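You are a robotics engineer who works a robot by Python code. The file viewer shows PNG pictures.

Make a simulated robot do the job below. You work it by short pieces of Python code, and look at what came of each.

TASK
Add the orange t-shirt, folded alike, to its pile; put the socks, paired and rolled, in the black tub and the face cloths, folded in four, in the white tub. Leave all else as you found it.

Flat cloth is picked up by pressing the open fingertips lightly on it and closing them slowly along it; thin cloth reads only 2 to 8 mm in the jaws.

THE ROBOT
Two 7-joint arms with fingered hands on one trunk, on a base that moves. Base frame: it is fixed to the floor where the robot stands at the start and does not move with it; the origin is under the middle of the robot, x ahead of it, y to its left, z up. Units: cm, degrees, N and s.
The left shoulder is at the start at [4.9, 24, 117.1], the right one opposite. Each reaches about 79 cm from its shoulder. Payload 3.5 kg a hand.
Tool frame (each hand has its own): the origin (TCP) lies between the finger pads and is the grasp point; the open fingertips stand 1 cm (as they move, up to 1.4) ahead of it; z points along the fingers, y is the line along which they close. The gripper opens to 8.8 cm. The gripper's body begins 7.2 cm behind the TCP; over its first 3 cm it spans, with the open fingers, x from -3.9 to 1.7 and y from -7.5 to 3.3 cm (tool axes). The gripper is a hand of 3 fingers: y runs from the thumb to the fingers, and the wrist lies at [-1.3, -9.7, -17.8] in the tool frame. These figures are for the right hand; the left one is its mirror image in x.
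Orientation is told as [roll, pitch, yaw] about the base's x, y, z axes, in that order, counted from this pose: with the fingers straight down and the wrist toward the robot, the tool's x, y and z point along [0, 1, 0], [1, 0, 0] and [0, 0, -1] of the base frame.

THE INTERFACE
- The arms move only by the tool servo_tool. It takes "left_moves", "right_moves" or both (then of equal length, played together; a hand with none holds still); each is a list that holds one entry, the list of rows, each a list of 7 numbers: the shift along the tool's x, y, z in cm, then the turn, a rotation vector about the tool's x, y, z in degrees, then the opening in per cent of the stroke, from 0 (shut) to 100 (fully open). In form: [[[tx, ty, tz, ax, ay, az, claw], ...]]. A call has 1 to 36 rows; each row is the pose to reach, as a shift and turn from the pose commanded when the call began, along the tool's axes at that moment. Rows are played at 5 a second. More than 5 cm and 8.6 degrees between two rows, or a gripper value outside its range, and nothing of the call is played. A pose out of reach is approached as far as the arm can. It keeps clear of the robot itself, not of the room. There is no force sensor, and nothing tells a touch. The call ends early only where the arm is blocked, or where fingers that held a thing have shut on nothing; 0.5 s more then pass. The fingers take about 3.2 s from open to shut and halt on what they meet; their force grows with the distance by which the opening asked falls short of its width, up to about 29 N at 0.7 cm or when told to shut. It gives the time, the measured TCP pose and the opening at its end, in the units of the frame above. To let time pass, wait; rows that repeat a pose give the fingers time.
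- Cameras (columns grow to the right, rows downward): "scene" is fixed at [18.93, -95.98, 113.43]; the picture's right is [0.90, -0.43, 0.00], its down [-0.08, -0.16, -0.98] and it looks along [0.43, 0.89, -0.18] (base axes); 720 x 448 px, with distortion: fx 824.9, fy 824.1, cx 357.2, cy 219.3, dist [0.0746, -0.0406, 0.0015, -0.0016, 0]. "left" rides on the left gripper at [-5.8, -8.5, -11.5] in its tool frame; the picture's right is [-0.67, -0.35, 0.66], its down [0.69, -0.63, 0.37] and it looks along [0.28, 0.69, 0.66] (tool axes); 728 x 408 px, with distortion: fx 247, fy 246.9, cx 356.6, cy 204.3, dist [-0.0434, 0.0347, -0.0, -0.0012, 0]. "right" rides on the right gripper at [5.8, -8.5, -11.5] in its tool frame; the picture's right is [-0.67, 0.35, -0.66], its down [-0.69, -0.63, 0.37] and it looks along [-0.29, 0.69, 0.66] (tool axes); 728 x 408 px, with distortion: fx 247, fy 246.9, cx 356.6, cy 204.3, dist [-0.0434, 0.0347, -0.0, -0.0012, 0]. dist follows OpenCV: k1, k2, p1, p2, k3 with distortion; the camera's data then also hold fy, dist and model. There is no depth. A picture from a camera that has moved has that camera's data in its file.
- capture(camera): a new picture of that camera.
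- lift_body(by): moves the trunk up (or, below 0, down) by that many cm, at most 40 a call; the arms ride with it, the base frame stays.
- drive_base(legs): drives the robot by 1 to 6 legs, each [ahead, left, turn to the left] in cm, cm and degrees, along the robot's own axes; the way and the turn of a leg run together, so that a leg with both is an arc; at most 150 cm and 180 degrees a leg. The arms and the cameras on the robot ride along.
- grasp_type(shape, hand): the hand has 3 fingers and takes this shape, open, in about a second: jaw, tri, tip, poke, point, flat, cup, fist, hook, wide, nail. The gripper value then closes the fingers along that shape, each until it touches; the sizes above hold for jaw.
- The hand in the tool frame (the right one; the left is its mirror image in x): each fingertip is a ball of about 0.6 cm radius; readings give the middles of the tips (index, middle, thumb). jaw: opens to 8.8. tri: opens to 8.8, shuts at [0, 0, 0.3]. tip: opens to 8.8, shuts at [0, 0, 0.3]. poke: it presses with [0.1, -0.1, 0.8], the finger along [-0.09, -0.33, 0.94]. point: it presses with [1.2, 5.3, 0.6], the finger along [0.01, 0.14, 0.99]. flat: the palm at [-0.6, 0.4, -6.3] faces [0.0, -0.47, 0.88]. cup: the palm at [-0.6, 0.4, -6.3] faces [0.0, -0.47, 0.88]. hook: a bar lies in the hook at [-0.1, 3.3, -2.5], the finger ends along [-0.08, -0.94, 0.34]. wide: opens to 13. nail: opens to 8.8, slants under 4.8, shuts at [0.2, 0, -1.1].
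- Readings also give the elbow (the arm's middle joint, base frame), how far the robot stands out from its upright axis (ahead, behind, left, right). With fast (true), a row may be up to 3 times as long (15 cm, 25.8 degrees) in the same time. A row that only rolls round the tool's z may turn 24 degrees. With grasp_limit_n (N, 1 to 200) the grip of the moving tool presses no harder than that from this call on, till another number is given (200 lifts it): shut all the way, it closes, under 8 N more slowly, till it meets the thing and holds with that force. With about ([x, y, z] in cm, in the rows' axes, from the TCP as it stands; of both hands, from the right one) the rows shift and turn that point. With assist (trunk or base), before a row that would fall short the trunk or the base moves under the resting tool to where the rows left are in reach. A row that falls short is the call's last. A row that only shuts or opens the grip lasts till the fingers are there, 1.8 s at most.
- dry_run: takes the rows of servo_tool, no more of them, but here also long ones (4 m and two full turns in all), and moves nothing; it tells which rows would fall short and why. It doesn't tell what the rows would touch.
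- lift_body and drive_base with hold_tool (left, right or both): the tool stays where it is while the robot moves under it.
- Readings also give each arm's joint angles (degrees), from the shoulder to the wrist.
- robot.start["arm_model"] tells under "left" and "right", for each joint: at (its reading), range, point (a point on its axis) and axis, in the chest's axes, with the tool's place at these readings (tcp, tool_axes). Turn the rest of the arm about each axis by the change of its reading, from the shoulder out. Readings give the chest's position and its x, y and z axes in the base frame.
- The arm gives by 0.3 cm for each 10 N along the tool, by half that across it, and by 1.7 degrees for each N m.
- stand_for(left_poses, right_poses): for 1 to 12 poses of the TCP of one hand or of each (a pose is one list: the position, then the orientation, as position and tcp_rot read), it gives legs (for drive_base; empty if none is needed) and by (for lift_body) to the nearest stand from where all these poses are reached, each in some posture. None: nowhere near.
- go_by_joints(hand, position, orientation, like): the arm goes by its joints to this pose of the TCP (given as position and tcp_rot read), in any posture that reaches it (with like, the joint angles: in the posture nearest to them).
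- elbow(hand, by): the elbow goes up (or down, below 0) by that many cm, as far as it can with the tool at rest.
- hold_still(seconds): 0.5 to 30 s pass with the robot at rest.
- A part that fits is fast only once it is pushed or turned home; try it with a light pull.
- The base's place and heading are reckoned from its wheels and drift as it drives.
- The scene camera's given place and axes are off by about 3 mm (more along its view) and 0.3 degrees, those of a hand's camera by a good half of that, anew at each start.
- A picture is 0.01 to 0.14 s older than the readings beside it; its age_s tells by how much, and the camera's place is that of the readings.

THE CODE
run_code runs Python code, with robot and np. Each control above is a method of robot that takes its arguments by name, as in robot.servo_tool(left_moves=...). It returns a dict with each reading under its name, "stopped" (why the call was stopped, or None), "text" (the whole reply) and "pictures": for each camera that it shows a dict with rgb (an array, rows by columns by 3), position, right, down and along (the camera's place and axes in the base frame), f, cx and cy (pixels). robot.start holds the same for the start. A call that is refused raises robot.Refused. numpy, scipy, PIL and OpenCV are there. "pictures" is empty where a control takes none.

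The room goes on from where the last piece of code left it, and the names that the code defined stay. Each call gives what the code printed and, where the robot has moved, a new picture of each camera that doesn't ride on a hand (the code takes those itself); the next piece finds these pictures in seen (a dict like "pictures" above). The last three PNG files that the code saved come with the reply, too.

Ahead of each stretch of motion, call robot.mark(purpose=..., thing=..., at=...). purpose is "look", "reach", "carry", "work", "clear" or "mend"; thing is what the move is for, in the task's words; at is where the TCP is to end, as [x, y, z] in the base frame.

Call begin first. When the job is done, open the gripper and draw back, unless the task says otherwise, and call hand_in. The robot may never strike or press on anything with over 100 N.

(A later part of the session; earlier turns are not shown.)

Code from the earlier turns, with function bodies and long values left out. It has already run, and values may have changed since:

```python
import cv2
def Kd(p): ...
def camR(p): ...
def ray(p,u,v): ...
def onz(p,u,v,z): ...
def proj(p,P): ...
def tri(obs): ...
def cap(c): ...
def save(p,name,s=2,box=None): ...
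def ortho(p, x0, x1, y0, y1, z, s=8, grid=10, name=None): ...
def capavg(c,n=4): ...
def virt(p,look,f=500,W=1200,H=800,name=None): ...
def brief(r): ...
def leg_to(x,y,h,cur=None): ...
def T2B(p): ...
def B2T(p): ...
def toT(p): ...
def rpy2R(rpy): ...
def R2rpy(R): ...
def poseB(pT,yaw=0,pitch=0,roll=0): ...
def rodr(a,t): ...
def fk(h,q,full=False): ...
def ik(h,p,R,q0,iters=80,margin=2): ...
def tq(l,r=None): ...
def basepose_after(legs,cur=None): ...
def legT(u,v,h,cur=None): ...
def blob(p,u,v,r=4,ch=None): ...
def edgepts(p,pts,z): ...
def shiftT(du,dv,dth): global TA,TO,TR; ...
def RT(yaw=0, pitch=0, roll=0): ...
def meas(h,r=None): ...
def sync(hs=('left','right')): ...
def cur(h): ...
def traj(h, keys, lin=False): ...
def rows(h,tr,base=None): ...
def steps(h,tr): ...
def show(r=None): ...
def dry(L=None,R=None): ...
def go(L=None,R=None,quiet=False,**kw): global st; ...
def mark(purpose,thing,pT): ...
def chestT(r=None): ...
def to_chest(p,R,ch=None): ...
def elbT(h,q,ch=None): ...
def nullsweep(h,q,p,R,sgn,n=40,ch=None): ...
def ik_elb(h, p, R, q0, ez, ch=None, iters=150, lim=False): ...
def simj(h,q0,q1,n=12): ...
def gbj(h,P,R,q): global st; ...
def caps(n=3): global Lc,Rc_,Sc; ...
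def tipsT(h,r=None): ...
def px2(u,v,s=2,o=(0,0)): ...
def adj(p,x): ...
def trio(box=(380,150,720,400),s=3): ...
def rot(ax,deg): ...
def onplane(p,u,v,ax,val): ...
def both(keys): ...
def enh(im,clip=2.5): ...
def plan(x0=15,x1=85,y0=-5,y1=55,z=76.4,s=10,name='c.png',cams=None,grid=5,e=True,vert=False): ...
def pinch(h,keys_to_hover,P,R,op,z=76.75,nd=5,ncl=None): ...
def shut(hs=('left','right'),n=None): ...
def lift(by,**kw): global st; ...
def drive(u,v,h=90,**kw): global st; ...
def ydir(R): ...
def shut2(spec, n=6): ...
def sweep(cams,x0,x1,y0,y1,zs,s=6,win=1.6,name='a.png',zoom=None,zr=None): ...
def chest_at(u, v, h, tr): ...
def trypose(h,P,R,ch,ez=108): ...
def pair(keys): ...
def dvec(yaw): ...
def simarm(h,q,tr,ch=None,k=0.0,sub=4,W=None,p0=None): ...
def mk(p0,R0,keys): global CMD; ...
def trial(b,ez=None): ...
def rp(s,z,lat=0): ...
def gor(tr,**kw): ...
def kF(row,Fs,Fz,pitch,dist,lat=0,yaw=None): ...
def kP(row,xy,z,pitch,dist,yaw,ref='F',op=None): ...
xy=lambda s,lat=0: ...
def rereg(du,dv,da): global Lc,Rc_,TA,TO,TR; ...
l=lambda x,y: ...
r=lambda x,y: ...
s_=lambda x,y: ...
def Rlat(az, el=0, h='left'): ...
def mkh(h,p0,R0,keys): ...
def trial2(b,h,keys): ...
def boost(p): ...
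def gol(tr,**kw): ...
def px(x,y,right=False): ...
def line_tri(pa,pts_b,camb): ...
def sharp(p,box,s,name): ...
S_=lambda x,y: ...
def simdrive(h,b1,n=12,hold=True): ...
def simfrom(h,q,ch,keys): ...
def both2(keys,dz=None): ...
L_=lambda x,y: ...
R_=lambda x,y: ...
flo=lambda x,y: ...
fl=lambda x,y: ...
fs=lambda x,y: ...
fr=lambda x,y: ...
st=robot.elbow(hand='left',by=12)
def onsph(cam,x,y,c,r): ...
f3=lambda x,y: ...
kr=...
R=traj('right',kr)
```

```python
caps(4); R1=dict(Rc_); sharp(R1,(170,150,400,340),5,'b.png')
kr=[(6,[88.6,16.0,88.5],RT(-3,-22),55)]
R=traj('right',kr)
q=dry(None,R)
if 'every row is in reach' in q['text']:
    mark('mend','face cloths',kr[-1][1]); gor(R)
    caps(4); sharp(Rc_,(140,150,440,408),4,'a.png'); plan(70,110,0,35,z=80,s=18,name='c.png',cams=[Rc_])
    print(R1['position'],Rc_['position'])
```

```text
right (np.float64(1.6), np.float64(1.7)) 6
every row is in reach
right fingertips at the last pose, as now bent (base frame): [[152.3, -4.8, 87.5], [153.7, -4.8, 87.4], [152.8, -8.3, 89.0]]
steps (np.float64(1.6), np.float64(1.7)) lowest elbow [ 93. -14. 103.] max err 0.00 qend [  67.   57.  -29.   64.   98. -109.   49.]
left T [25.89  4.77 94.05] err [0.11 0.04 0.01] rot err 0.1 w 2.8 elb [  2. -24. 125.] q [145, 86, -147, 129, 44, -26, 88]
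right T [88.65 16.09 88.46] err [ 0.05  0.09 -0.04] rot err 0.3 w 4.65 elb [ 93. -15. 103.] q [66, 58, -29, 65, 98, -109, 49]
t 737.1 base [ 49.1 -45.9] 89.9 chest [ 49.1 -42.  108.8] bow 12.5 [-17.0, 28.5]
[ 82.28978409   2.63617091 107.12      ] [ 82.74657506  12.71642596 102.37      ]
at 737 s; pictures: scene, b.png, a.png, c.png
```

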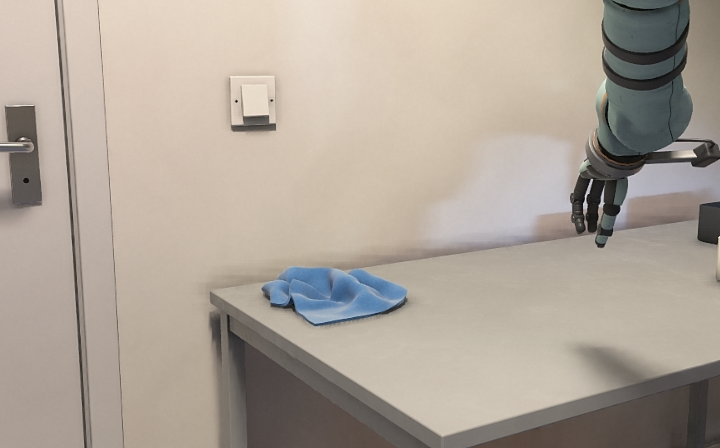

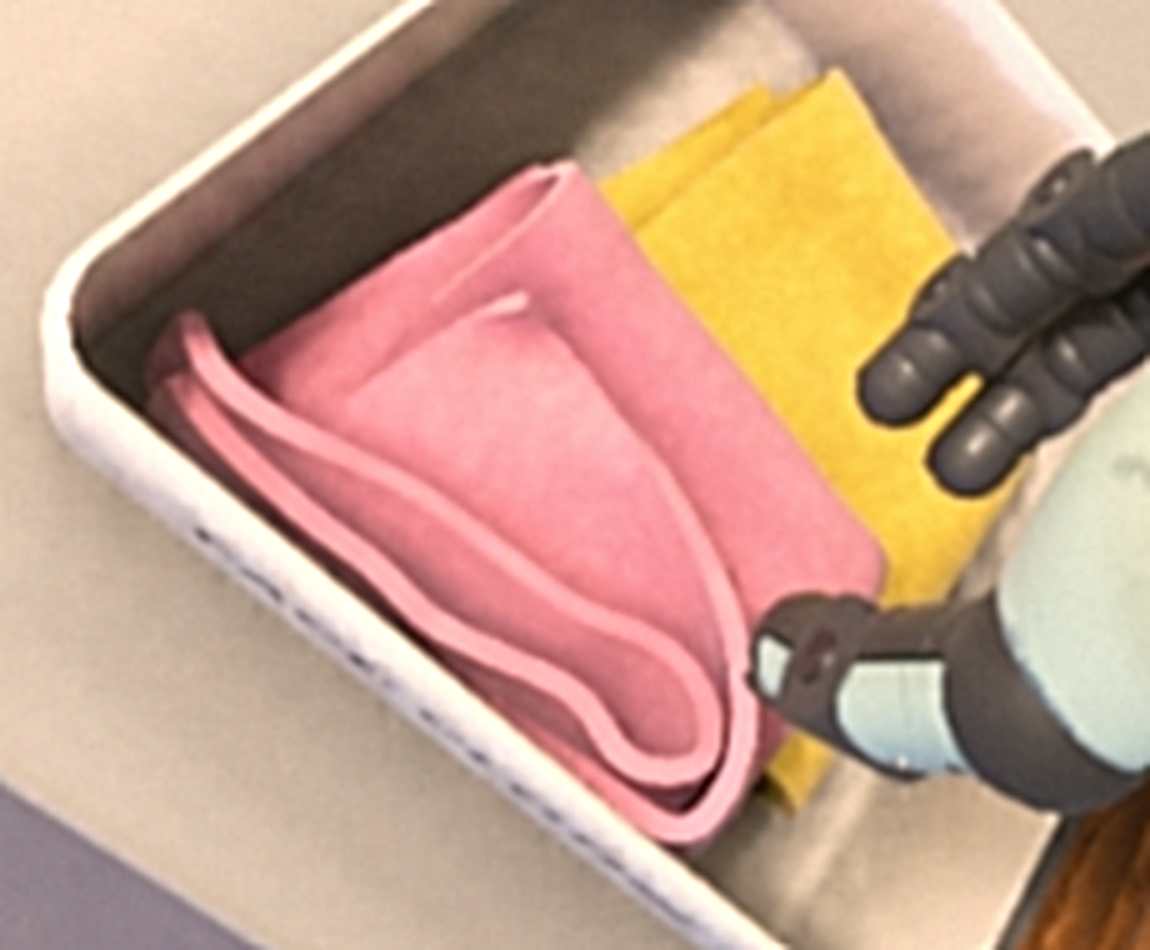

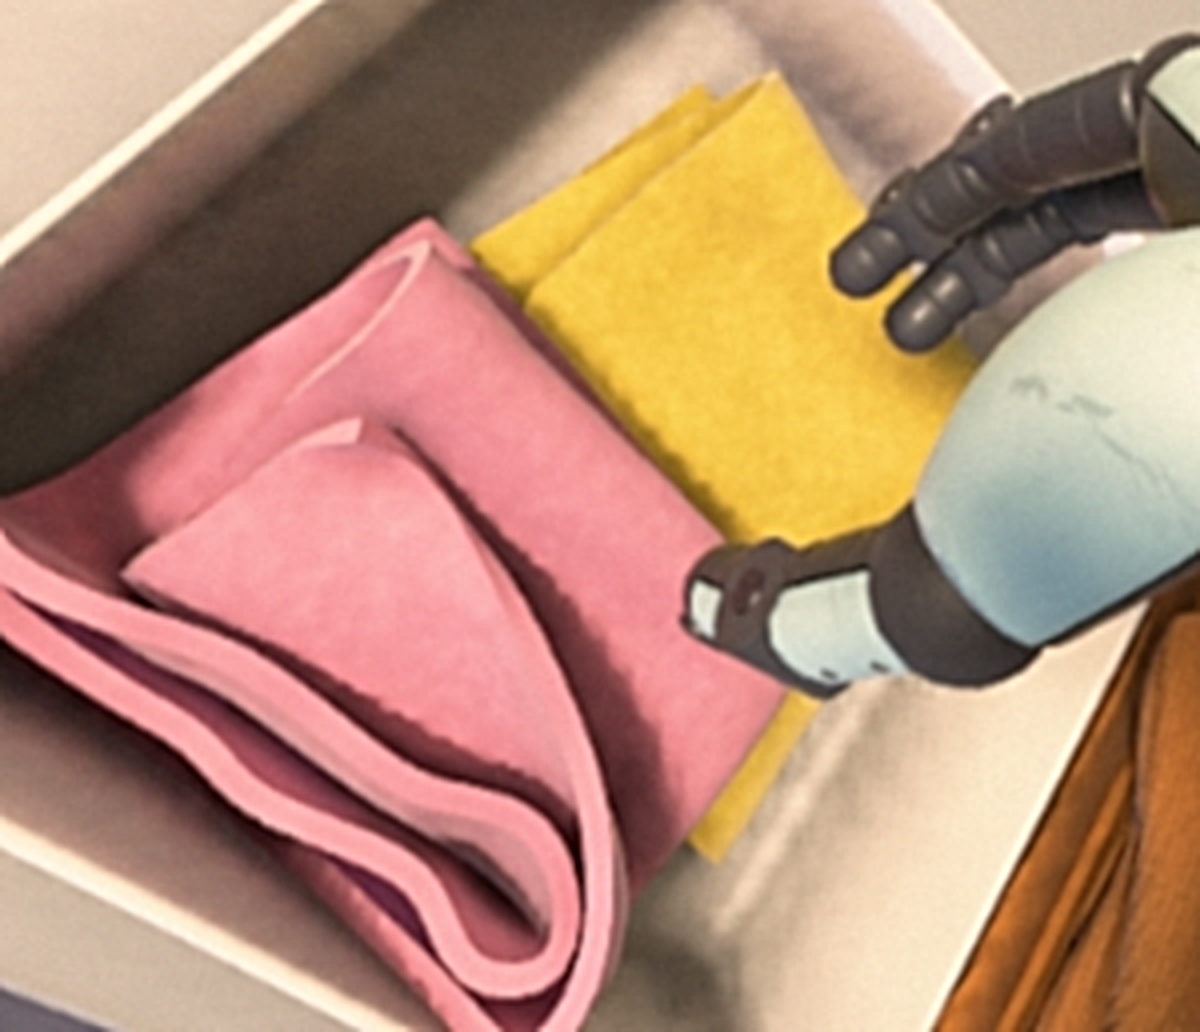

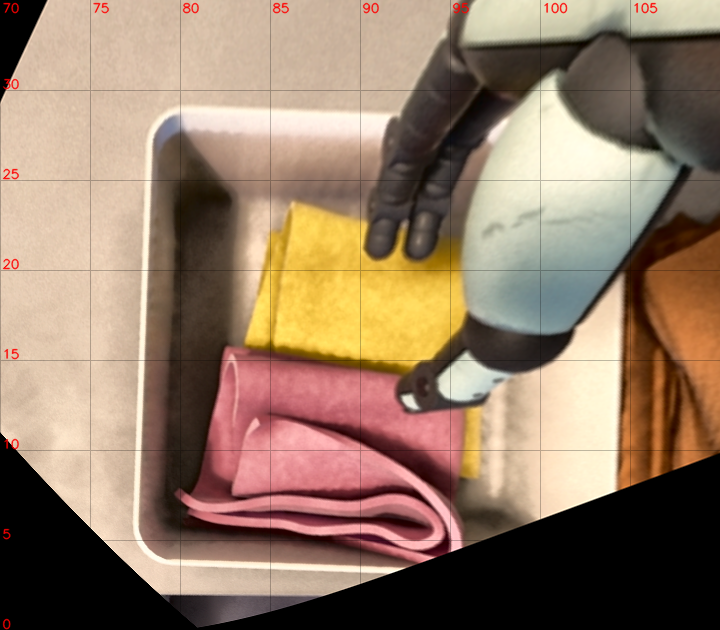

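```python
f1=lambda x,y:(R1,170+x/5-0.4,150+y/5-0.4)
f2=lambda x,y:(Rc_,140+x/4-0.375,150+y/4-0.375)
for n,a,b in [('Dcorner',(522,300),(357,425)),('loop',(560,170),(425,245)),('BCfold',(690,775),(535,980)),('Yfl',(835,72),(772,72)),('Ynr',(795,810),(718,860))]:
    P,e=tri([f1(*a),f2(*b)]); print(n,P.round(1),e)
far1=[(575,165),(640,240),(740,370),(830,480),(880,560)]
for q in [(470,275),(560,370),(650,465),(720,535)]: print('far',line_tri(f2(*q),far1,f1))
C1=[(190,320),(210,370),(290,430),(400,480),(500,550),(570,605),(660,635),(710,720)]
for q in [(10,550),(200,640),(400,785),(500,812)]: print('C',line_tri(f2(*q),C1,f1))
B1=[(175,380),(230,460),(330,530),(420,615),(520,665),(580,700),(620,765)]
for q in [(10,610),(170,735),(280,820),(400,870)]: print('B',line_tri(f2(*q),B1,f1))
A1=[(450,665),(560,750),(620,800),(680,835)]
for q in [(310,870),(400,965),(470,1020)]: print('A',line_tri(f2(*q),A1,f1))
D1=[(540,320),(600,390),(670,480),(720,580),(740,680),(735,760)]
for q in [(420,450),(490,550),(560,680),(600,830),(600,940)]: print('D',line_tri(f2(*q),D1,f1))
```

```text
Dcorner [84.1 11.8 82.3] [0.01 0.01]
loop [82.9 15.1 81. ] [0.01 0.01]
BCfold [92.3  6.4 83.9] [0.01 0.01]
Yfl [86.4 24.4 78.7] [0.04 0.04]
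Ynr [97.7  8.1 78.1] [0.02 0.02]
far (array([83.9, 15.2, 81.4]), np.float64(0.01))
far (array([86.5, 14.8, 81.4]), np.float64(0.02))
far (array([89.3, 14.4, 81.2]), np.float64(0.02))
far (array([91.7, 14.1, 81. ]), np.float64(0.02))
C (array([81.4,  7.3, 81. ]), np.float64(0.01))
C (array([84.6,  7.6, 81.7]), np.float64(0.01))
C (array([88.6,  7.6, 83. ]), np.float64(0.01))
C (array([90.2,  8.1, 83.4]), np.float64(0.01))
B (array([82. ,  6.4, 80.4]), np.float64(0.0))
B (array([85.3,  6.2, 81.4]), np.float64(0.01))
B (array([87.5,  6.1, 82.1]), np.float64(0.01))
B (array([89.6,  6.4, 82.5]), np.float64(0.01))
A (array([88.5,  5.6, 81.9]), np.float64(0.01))
A (array([90.4,  5.4, 83.1]), np.float64(0.0))
A (array([91.8,  5.4, 83.5]), np.float64(0.01))
D (array([85.4, 12. , 81.3]), np.float64(0.01))
D (array([87.5, 11.3, 82.2]), np.float64(0.01))
D (array([89.8, 10.2, 83.1]), np.float64(0.0))
D (array([91.9,  8.6, 83.6]), np.float64(0.0))
D (array([93.1,  7.2, 83.5]), np.float64(0.02))
at 737 s; pictures: none, as the robot has not moved
```

```python
def patch(cam,u0,u1,v0,v1,z,n=40):
    U_,V_=np.meshgrid(np.linspace(u0,u1,n),np.linspace(v0,v1,n)); P=np.stack([U_,V_,np.full_like(U_,z)],-1)
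    q=proj(cam,P).astype(np.float32); g=cam['rgb'].astype(np.float32).mean(-1)
    g=cv2.GaussianBlur(g,(0,0),0.6)-cv2.GaussianBlur(g,(0,0),2.5)
    a=cv2.remap(g,q[...,0],q[...,1],cv2.INTER_CUBIC); a=np.clip(a,-4,4); a-=a.mean(); return a/np.linalg.norm(a)
caps(10)
for box in [(86.2,90.5,16.8,19),(86.2,89.5,18.5,21.5),(88.5,91.5,16.2,18.8),(84,90,12.6,14)]:
    zs=np.arange(77,83,0.1); c=[(patch(R1,*box,z)*patch(Rc_,*box,z)).sum() for z in zs]; i=np.argsort(c)[::-1][:3]
    print(box,zs[i].round(1),np.array(c)[i].round(2))
print(st['right_fingertips'])
```

```text
(86.2, 90.5, 16.8, 19) [78.4 78.5 78.3] [0.81 0.8  0.79]
(86.2, 89.5, 18.5, 21.5) [78.8 78.7 78.9] [0.75 0.75 0.74]
(88.5, 91.5, 16.2, 18.8) [78.5 78.6 78.4] [0.64 0.64 0.63]
(84, 90, 12.6, 14) [81.8 81.9 81.7] [0.5  0.5  0.47]
[[0.51, 2.89, 0.32], [-0.9, 3.02, 0.35], [0.01, -3.05, 0.18]]
at 737 s; pictures: none, as the robot has not moved
```

```python
mark('mend','face cloths',[88.6,16.1,88.5])
drive(49.1,-37,90,hold_tool='right'); show()
U=89.2
kr=[kP(4,(U,17.6),6.5,-34,6.0,-6,ref='F'),kP(8,(U,17.0),3.3,-38,6.0,-6,ref='F'),kP(10,(U,16.2),3.0,-38,6.0,-6,ref='F')]
R=traj('right',kr)
q=dry(None,R)
if 'every row is in reach' in q['text']:
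    mark('mend','face cloths',kr[-1][1]); gor(R)
    caps(4); sharp(Rc_,(140,100,500,408),3,'a.png'); print(tipsT('right').round(2))
```

```text
left T [25.95 13.88 94.03] err [0. 0. 0.] rot err 0.0 w 2.8 elb [  2. -15. 126.] q [144, 86, -147, 129, 43, -26, 88]
right T [88.74 16.22 88.44] err [0. 0. 0.] rot err 0.0 w 4.65 elb [ 99. -13. 103.] q [49, 72, -23, 93, 106, -109, 62]
t 739.4 base [ 49.2 -36.9] 89.8 chest [ 49.2 -32.9 109. ] bow 12.5 [-17.0, 28.4]
right (np.float64(1.2), np.float64(3.1)) 10
every row is in reach
right fingertips at the last pose, as now bent (base frame): [[152.8, -6.4, 78.9], [154.2, -6.4, 78.9], [153.0, -11.1, 82.7]]
steps (np.float64(1.2), np.float64(3.1)) lowest elbow [ 96. -10. 100.] max err 0.00 qend [  51.   65.  -32.   80.  111. -116.   62.]
left T [25.95 13.82 94.05] err [-0.   -0.06  0.02] rot err 0.0 w 2.8 elb [  2. -15. 126.] q [144, 86, -146, 129, 43, -25, 89]
right T [88.94 13.97 80.94] err [-0.03 -0.06  0.01] rot err 0.3 w 4.65 elb [ 97. -11. 101.] q [51, 66, -32, 81, 111, -115, 63]
t 741.8 base [ 49.2 -37. ] 89.8 chest [ 49.2 -33.  109. ] bow 12.4 [-17.0, 28.4]
[[88.66 16.11 78.92]
 [90.07 16.04 78.82]
 [88.66 11.47 82.66]]
at 742 s; pictures: scene, a.png
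```

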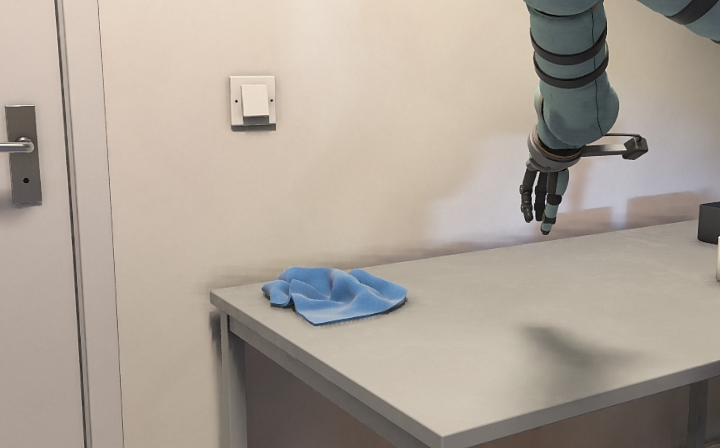

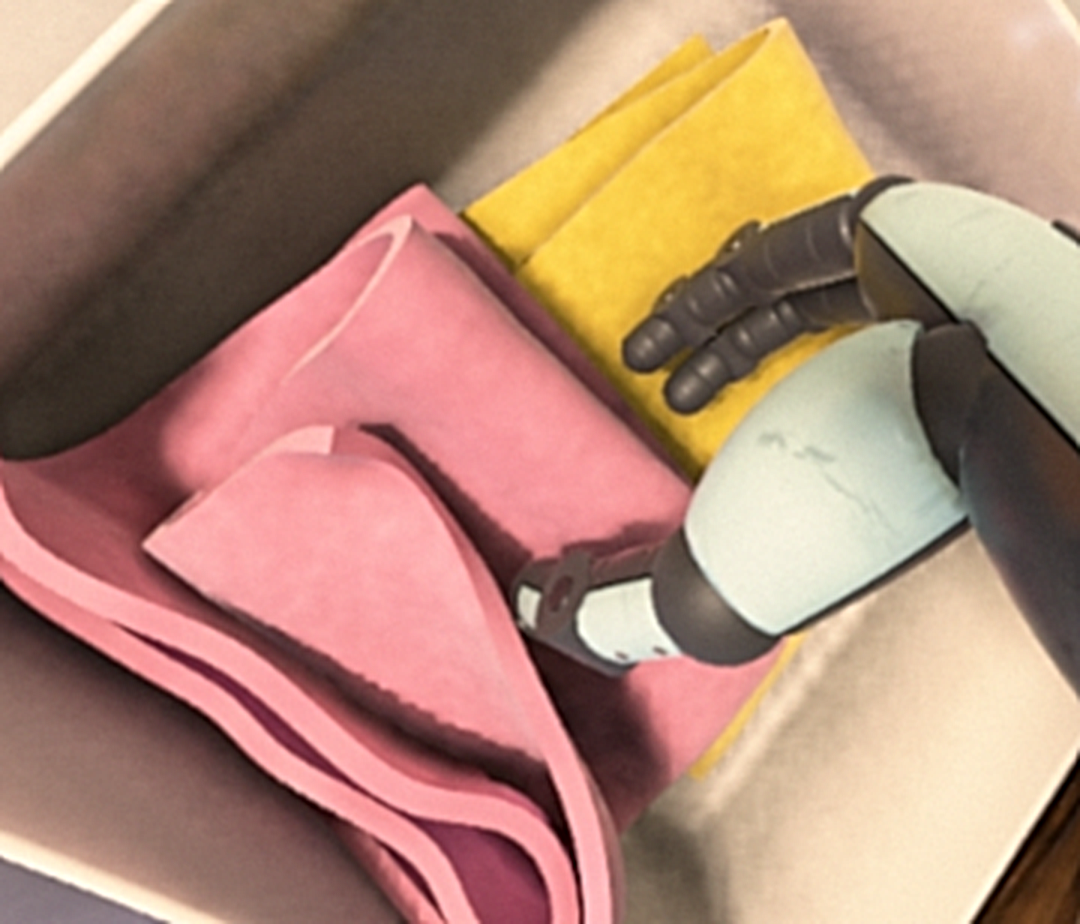

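```python
kr=[kP(3,(U,15.2),2.92,-41,5.4,-6,ref='F'),kP(7,(U,13.9),2.92,-43,4.7,-6,ref='F')]
R=traj('right',kr)
q=dry(None,R)
if 'every row is in reach' in q['text']:
    mark('mend','face cloths',kr[-1][1]); gor(R)
    caps(4); sharp(Rc_,(140,100,500,408),3,'a.png'); print(tipsT('right').round(2))
```

```text
right (np.float64(0.3), np.float64(1.0)) 7
every row is in reach
right fingertips at the last pose, as now bent (base frame): [[152.9, -8.2, 78.4], [154.3, -8.2, 78.3], [153.1, -12.6, 82.6]]
steps (np.float64(0.3), np.float64(1.0)) lowest elbow [ 97. -11. 100.] max err 0.00 qend [  52.   66.  -35.   79.  116. -119.   64.]
left T [25.95 13.82 94.05] err [-0.   -0.06  0.02] rot err 0.0 w 2.8 elb [  2. -15. 126.] q [144, 86, -146, 129, 43, -25, 89]
right T [89.05 12.41 80.62] err [0.01 0.02 0.03] rot err 0.3 w 3.42 elb [ 97. -11. 101.] q [52, 66, -35, 80, 116, -119, 64]
t 743.6 base [ 49.2 -37. ] 89.8 chest [ 49.2 -33.  109. ] bow 12.4 [-17.0, 28.4]
[[88.7  13.98 78.73]
 [90.1  13.72 78.82]
 [88.88 10.36 82.07]]
at 744 s; pictures: scene, a.png
```

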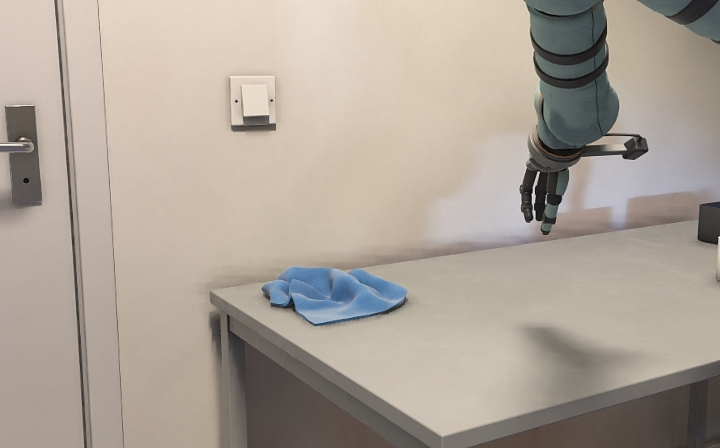

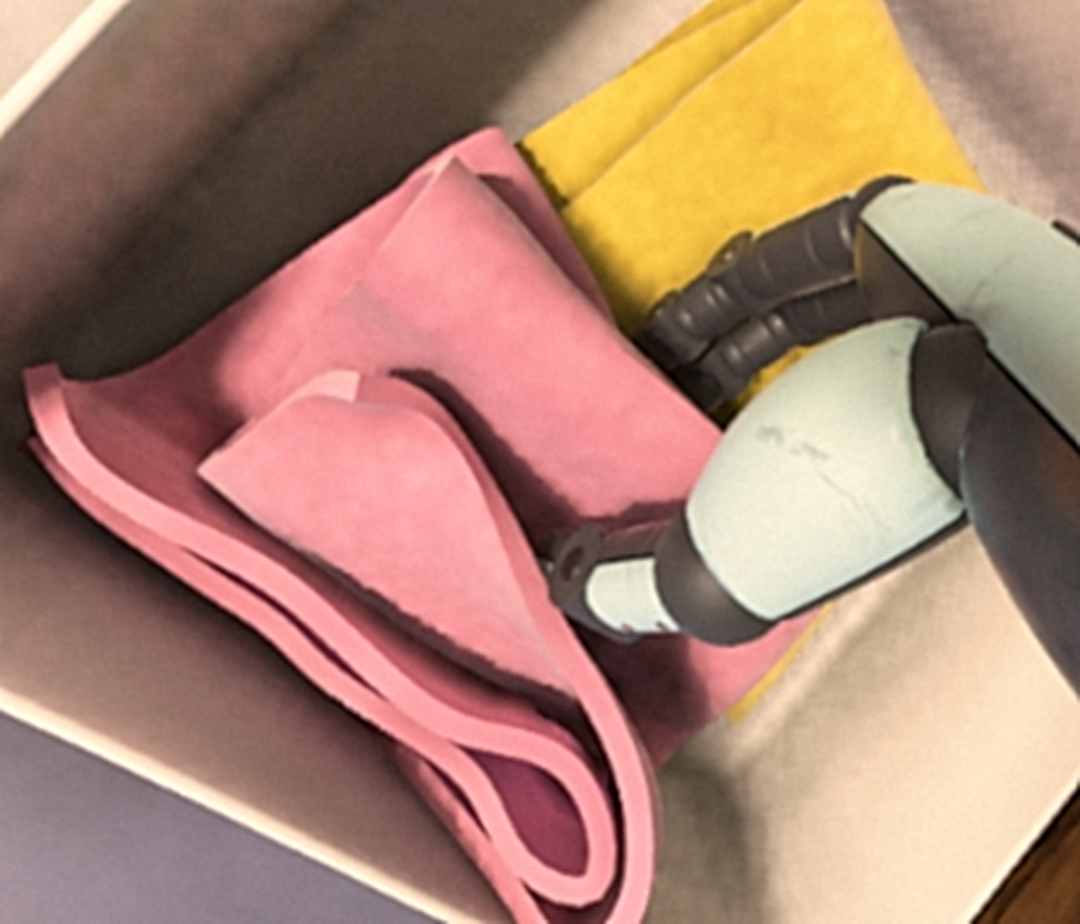

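```python
kr=[kP(4,(U,12.9),2.95,-43,3.7,-6,ref='F'),kP(8,(U,12.5),3.5,-43,2.7,-6,ref='F'),kP(11,(U,12.5),3.6,-43,2.4,-6,ref='F',op=0),kP(13,(U,12.5),3.6,-43,2.4,-6,ref='F',op=0),kP(18,(U,14.8),6.4,-38,2.4,-6,ref='F',op=0)]
R=traj('right',kr)
q=dry(None,R)
if 'every row is in reach' in q['text']:
    mark('mend','face cloths',kr[-1][1]); gor(R,grasp_limit_n=14)
    caps(4); sharp(Rc_,(140,100,500,408),3,'a.png'); print(tipsT('right').round(2))
```

```text
right (np.float64(1.1), np.float64(1.0)) 18
every row is in reach
right fingertips at the last pose, as now bent (base frame): [[153.0, -6.8, 81.5], [154.3, -6.9, 81.6], [153.2, -10.7, 84.5]]
steps (np.float64(1.1), np.float64(1.0)) lowest elbow [ 97. -11. 101.] max err 0.00 qend [  54.   67.  -33.   80.  115. -117.   64.]
left T [25.95 13.82 94.04] err [-0.   -0.06  0.01] rot err 0.0 w 2.8 elb [  2. -15. 126.] q [144, 86, -146, 129, 43, -25, 89]
right T [89.13 14.   83.27] err [ 0.01 -0.05  0.04] rot err 0.2 w 1.29 elb [ 97. -11. 102.] q [54, 68, -33, 81, 115, -117, 64]
t 747.9 base [ 49.2 -37. ] 89.8 chest [ 49.2 -33.  109. ] bow 12.4 [-17.0, 28.4]
[[88.61 14.92 82.19]
 [90.18 14.66 82.12]
 [88.82 13.41 83.71]]
at 748 s; pictures: scene, a.png
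```

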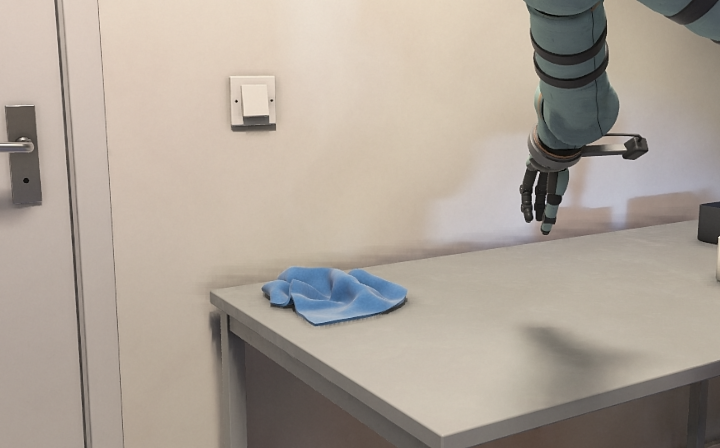

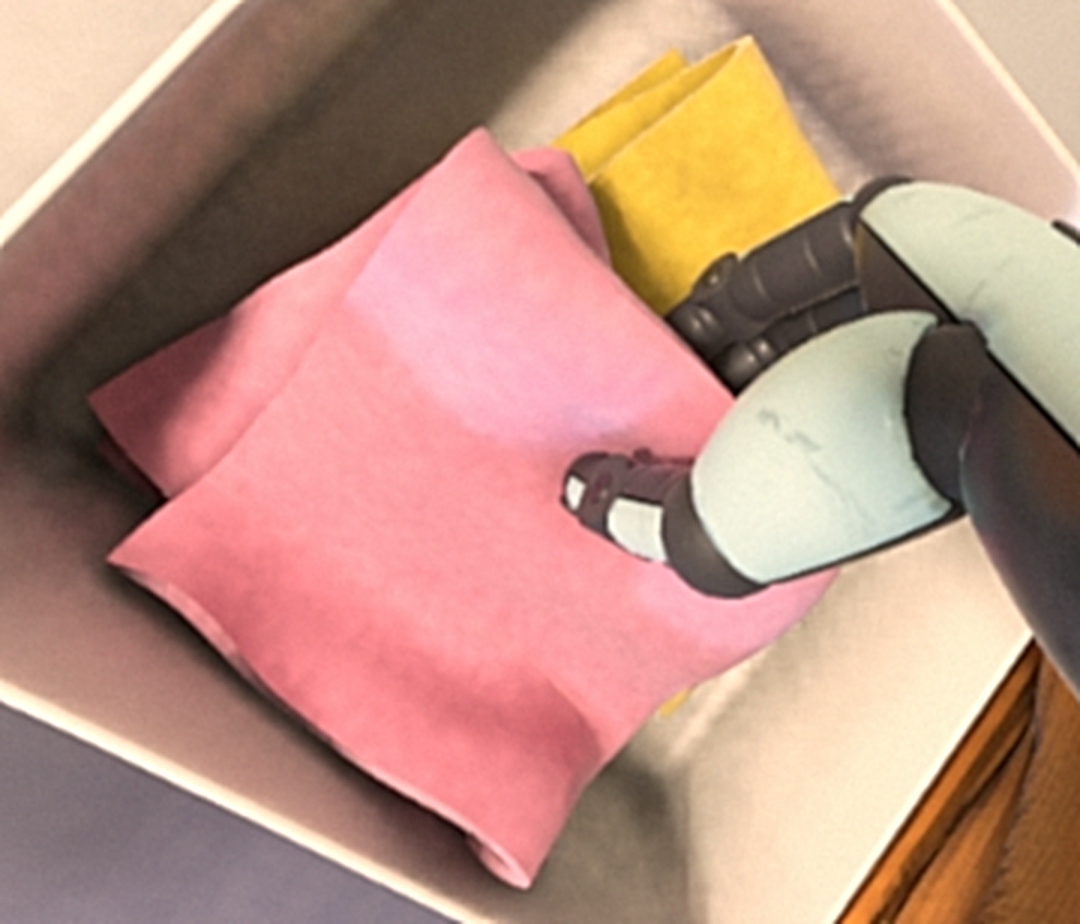

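```python
kr=[(4,[89.2,17.0,84.8],RT(-4,-32),0),(9,[89.4,20.3,84.3],RT(-2,-24),0),(12,[89.4,20.0,82.6],RT(-2,-20),0)]
R=traj('right',kr)
q=dry(None,R)
if 'every row is in reach' in q['text']:
    mark('mend','face cloths',kr[-1][1]); gor(R)
    caps(4); sharp(Rc_,(140,100,500,408),3,'a.png'); plan(70,110,0,35,z=80.5,s=18,name='c.png',cams=[Rc_])
```

```text
right (np.float64(1.0), np.float64(1.6)) 12
every row is in reach
right fingertips at the last pose, as now bent (base frame): [[152.8, -1.4, 81.9], [154.3, -1.5, 81.8], [153.2, -3.3, 82.8]]
steps (np.float64(1.0), np.float64(1.6)) lowest elbow [ 97. -11.  99.] max err 0.00 qend [ 50.  63. -26.  81.  94. -99.  50.]
left T [25.96 13.81 94.06] err [ 0.01 -0.07  0.03] rot err 0.0 w 2.8 elb [  2. -15. 126.] q [145, 86, -147, 129, 44, -25, 88]
right T [89.38 19.93 82.64] err [-0.02 -0.07  0.04] rot err 0.2 w 1.29 elb [ 97. -11.  99.] q [49, 63, -24, 82, 94, -100, 51]
t 750.7 base [ 49.2 -37. ] 89.8 chest [ 49.2 -33.  108.9] bow 12.5 [-17.0, 28.4]
at 751 s; pictures: scene, a.png, c.png
```

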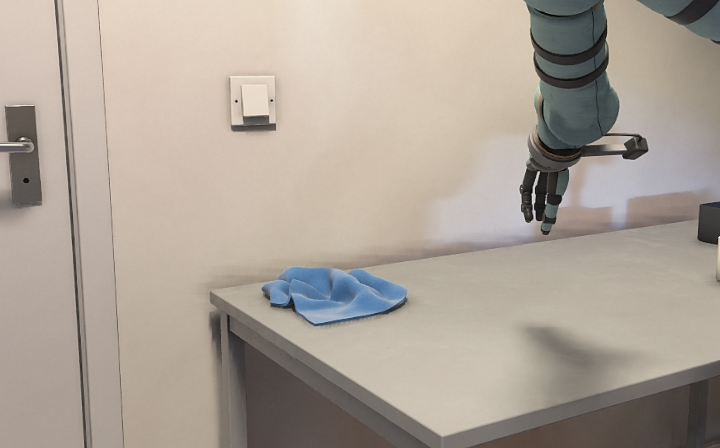

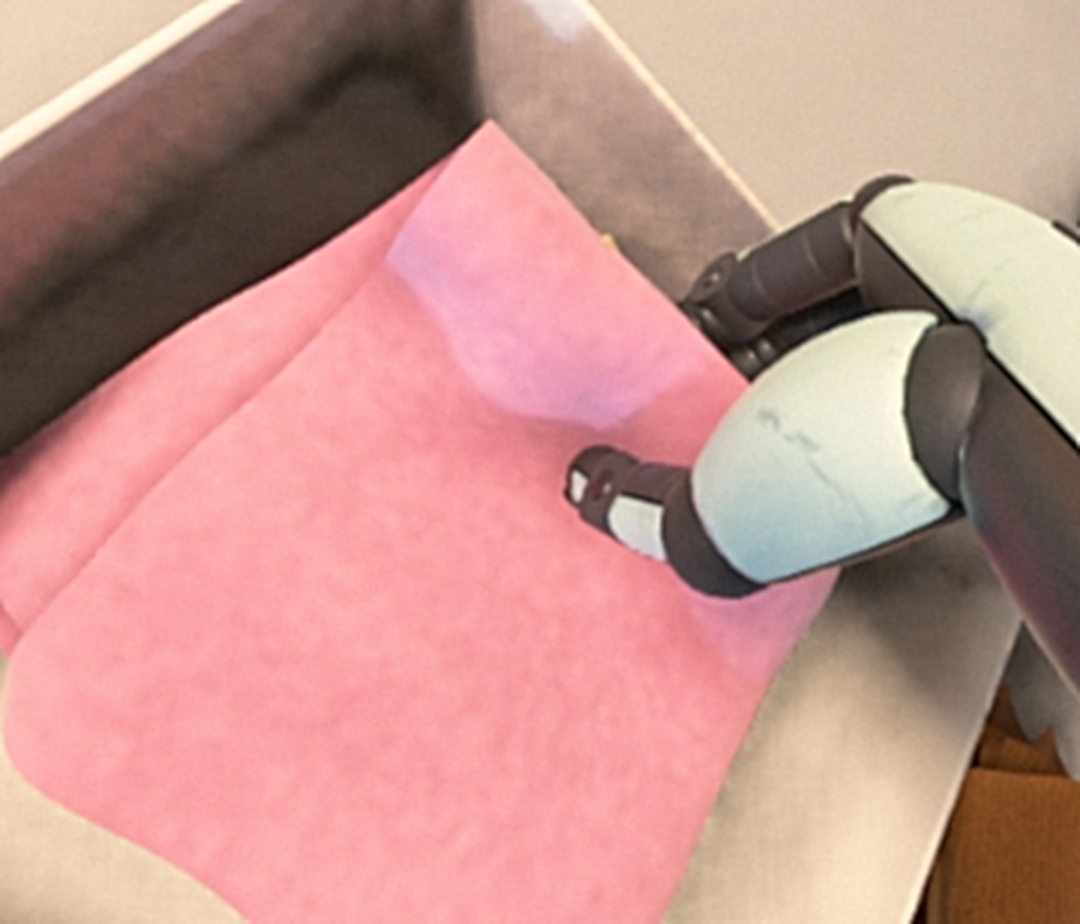

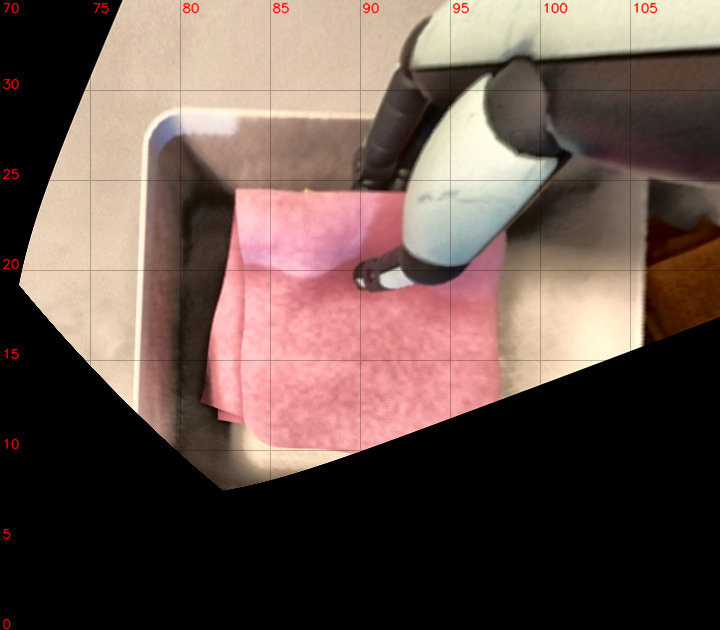

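```python
U=89.4
kr=[kP(4,(U,19.0),4.6,-24,2.4,-2,ref='F',op=0),kP(10,(U,19.1),4.4,-28,6.0,-2,ref='F'),kP(14,(U,22.0),4.7,-18,6.6,-2,ref='F'),kP(17,(U,23.0),6.6,-5,6.6,-2,ref='F'),kP(20,(U,23.2),10.5,2,6.6,-2,ref='F'),(26,[87,16,95],RT(0,-10),55)]
R=traj('right',kr)
q=dry(None,R)
if 'every row is in reach' in q['text']:
    mark('clear','face cloths',kr[-1][1]); gor(R)
    caps(4); sharp(Rc_,(140,100,500,408),3,'a.png'); plan(70,110,0,35,z=80.5,s=18,name='c.png',cams=[Rc_])
```

```text
right (np.float64(2.0), np.float64(4.3)) 26
every row is in reach
right fingertips at the last pose, as now bent (base frame): [[150.5, -5.4, 94.4], [152.0, -5.4, 94.4], [151.0, -7.3, 95.1]]
steps (np.float64(2.0), np.float64(4.3)) lowest elbow [ 99. -16.  98.] max err 0.00 qend [  48.   79.  -17.  104.  105. -102.   62.]
left T [25.96 13.84 94.04] err [ 0.01 -0.04  0.01] rot err 0.0 w 2.8 elb [  2. -15. 126.] q [145, 86, -147, 129, 44, -25, 88]
right T [87.04 15.96 94.98] err [ 0.04 -0.04 -0.02] rot err 0.2 w 4.82 elb [101. -16. 106.] q [48, 80, -17, 105, 105, -101, 62]
t 756.5 base [ 49.2 -37. ] 89.8 chest [ 49.2 -33.  108.8] bow 12.5 [-17.0, 28.4]
at 757 s; pictures: scene, a.png, c.png
```

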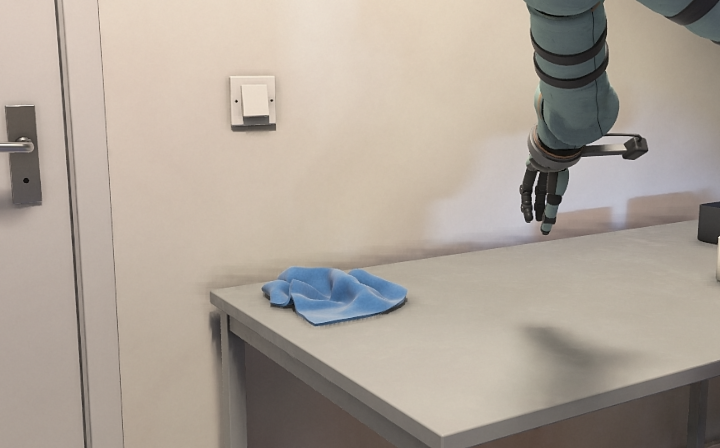

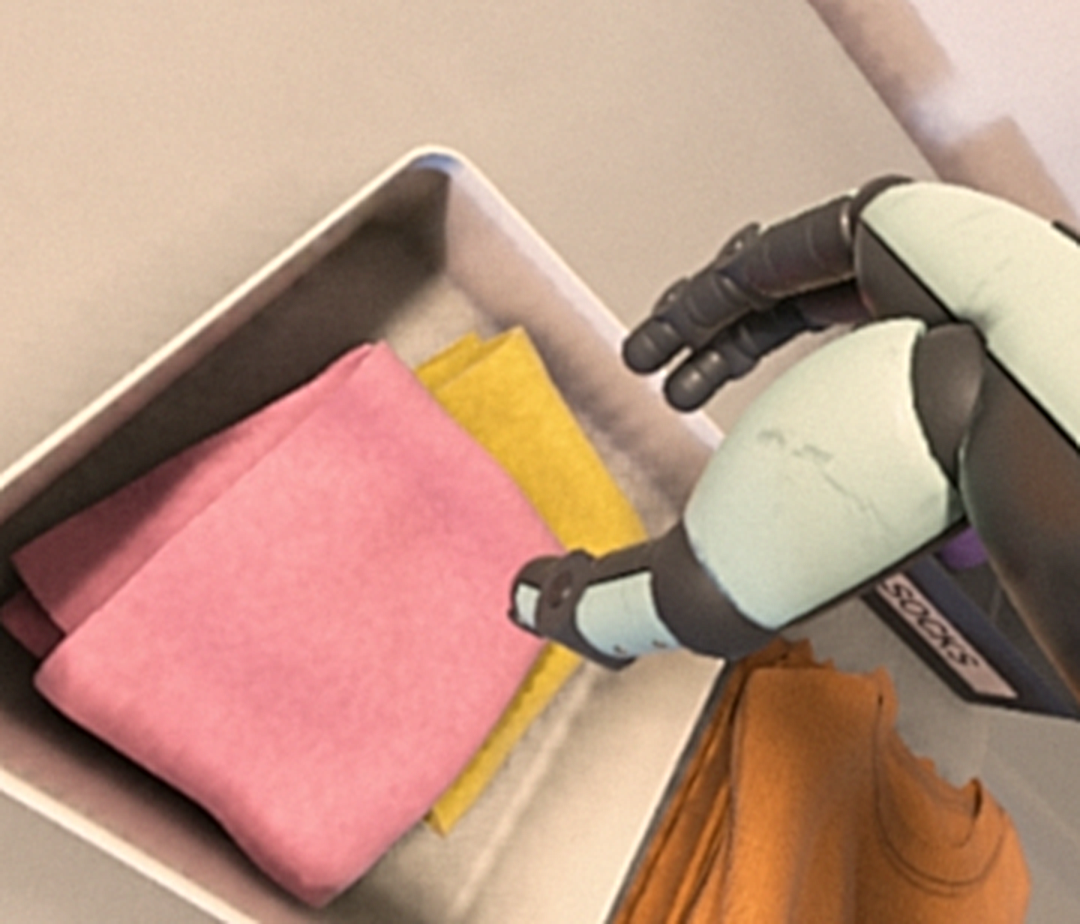

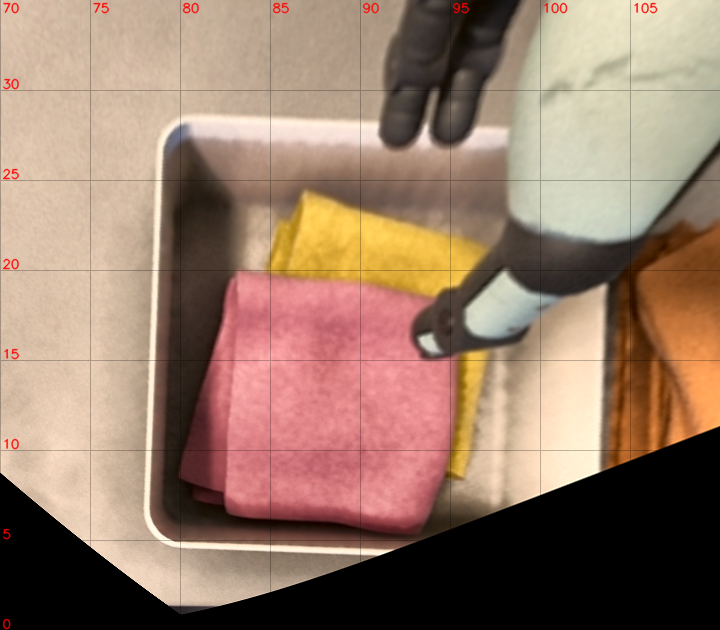

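```python
caps(10)
def gam(p,box,s,name,g=0.6):
    q=dict(p); q['rgb']=(255*(p['rgb']/255.)**g).astype(np.uint8); sharp(q,box,s,name)
gam(Rc_,(90,200,300,408),5,'a.png',0.7)
sharp(Sc,(245,245,425,340),6,'b.png')
plan(-5,40,28,70,z=76.5,s=16,name='c.png',cams=[Lc])
print(Lc['position'])
```

```text
[ 26.85419383   1.68127214 103.5       ]
at 757 s; pictures: a.png, b.png, c.png
```

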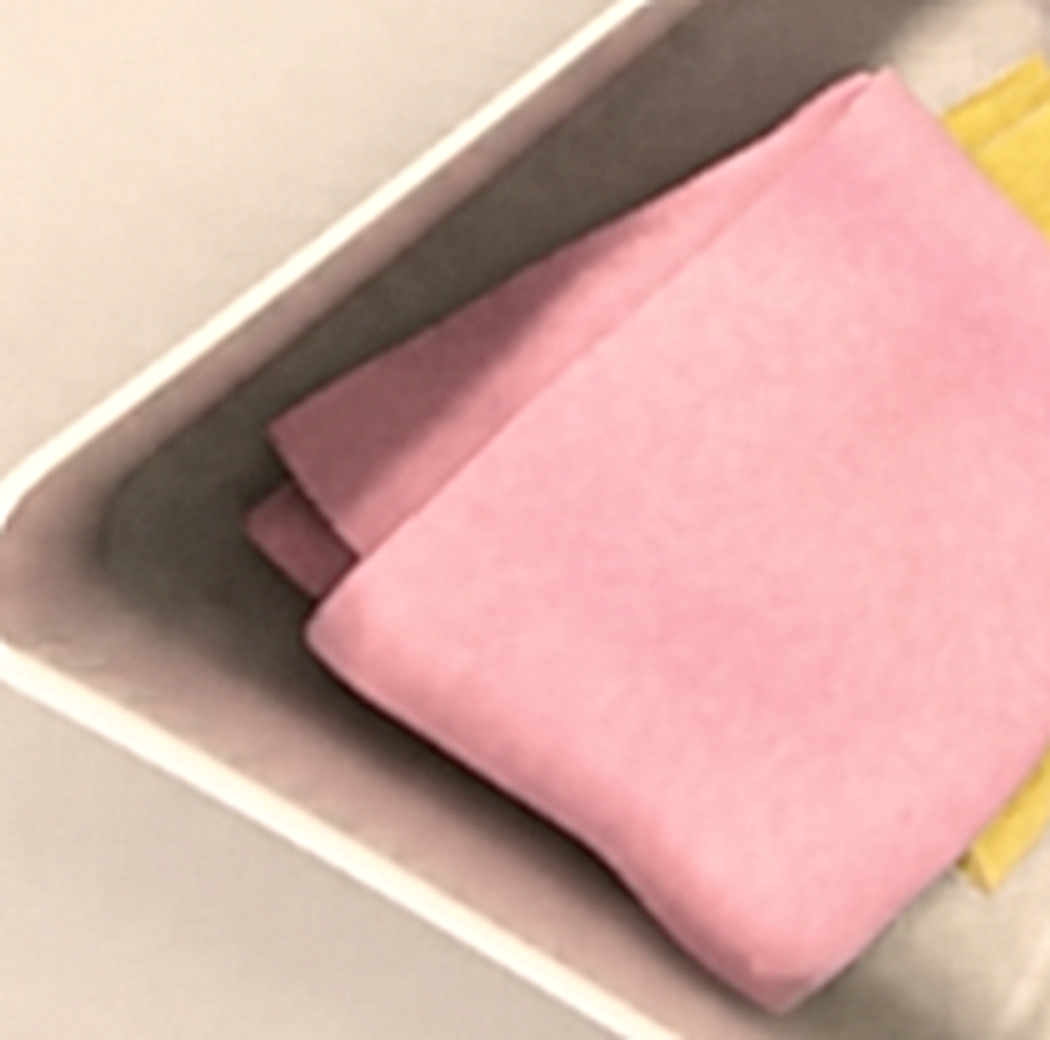

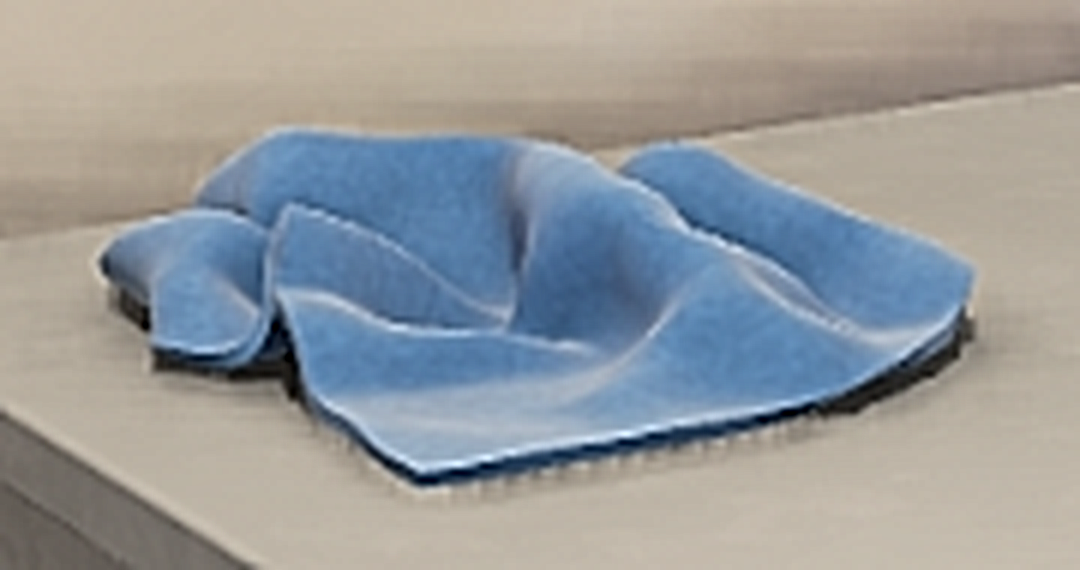

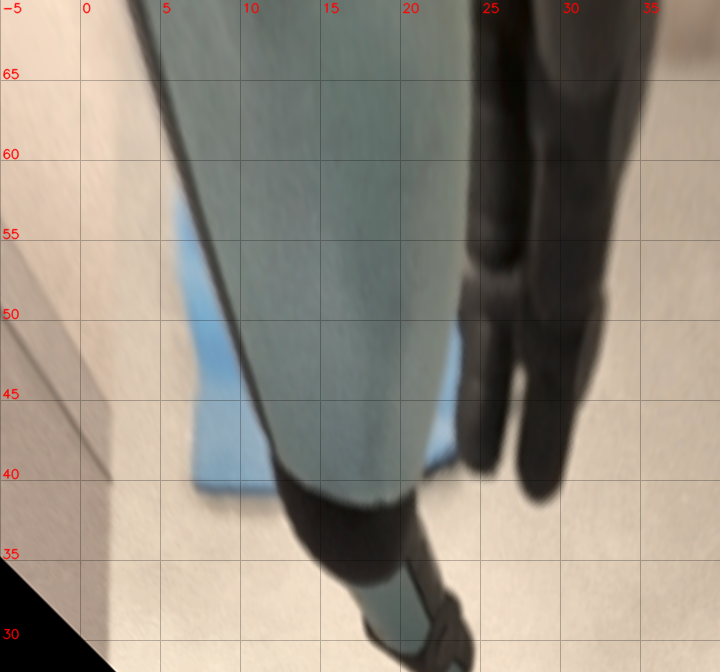

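```python
R1=dict(Rc_)
kr=[(7,[79.0,19.5,90.5],RT(0,-26),45)]
R=traj('right',kr)
q=dry(None,R)
if 'every row is in reach' in q['text']:
    mark('look','face cloths',kr[-1][1]); gor(R)
    caps(10); print(Rc_['position']); c=proj(Rc_,np.array([84,12,79.])); print(c)
    x,y=int(c[0]),int(c[1]); gam(Rc_,(x-110,max(0,y-110),x+110,min(408,y+90)),5,'a.png',0.7); save(Rc_,'b.png',1.5)
```

```text
right (np.float64(1.4), np.float64(2.3)) 7
every row is in reach
right fingertips at the last pose, as now bent (base frame): [[142.4, -0.9, 88.9], [143.8, -0.8, 88.9], [143.1, -6.3, 91.6]]
steps (np.float64(1.4), np.float64(2.3)) lowest elbow [ 94.  -6. 104.] max err 0.00 qend [  68.   61.  -37.   87.  111. -118.   73.]
left T [25.9  13.87 94.02] err [-0.05 -0.01 -0.01] rot err 0.0 w 2.8 elb [  2. -15. 126.] q [145, 86, -147, 129, 44, -26, 88]
right T [78.94 19.48 90.53] err [-0.06 -0.02  0.03] rot err 0.1 w 3.92 elb [ 94.  -6. 104.] q [68, 62, -36, 88, 112, -119, 74]
t 758.3 base [ 49.2 -37. ] 89.8 chest [ 49.1 -32.9 108.9] bow 12.5 [-17.0, 28.4]
[ 73.20326966  16.85693585 104.67      ]
[288.0834984  326.36074995]
at 758 s; pictures: scene, a.png, b.png
```

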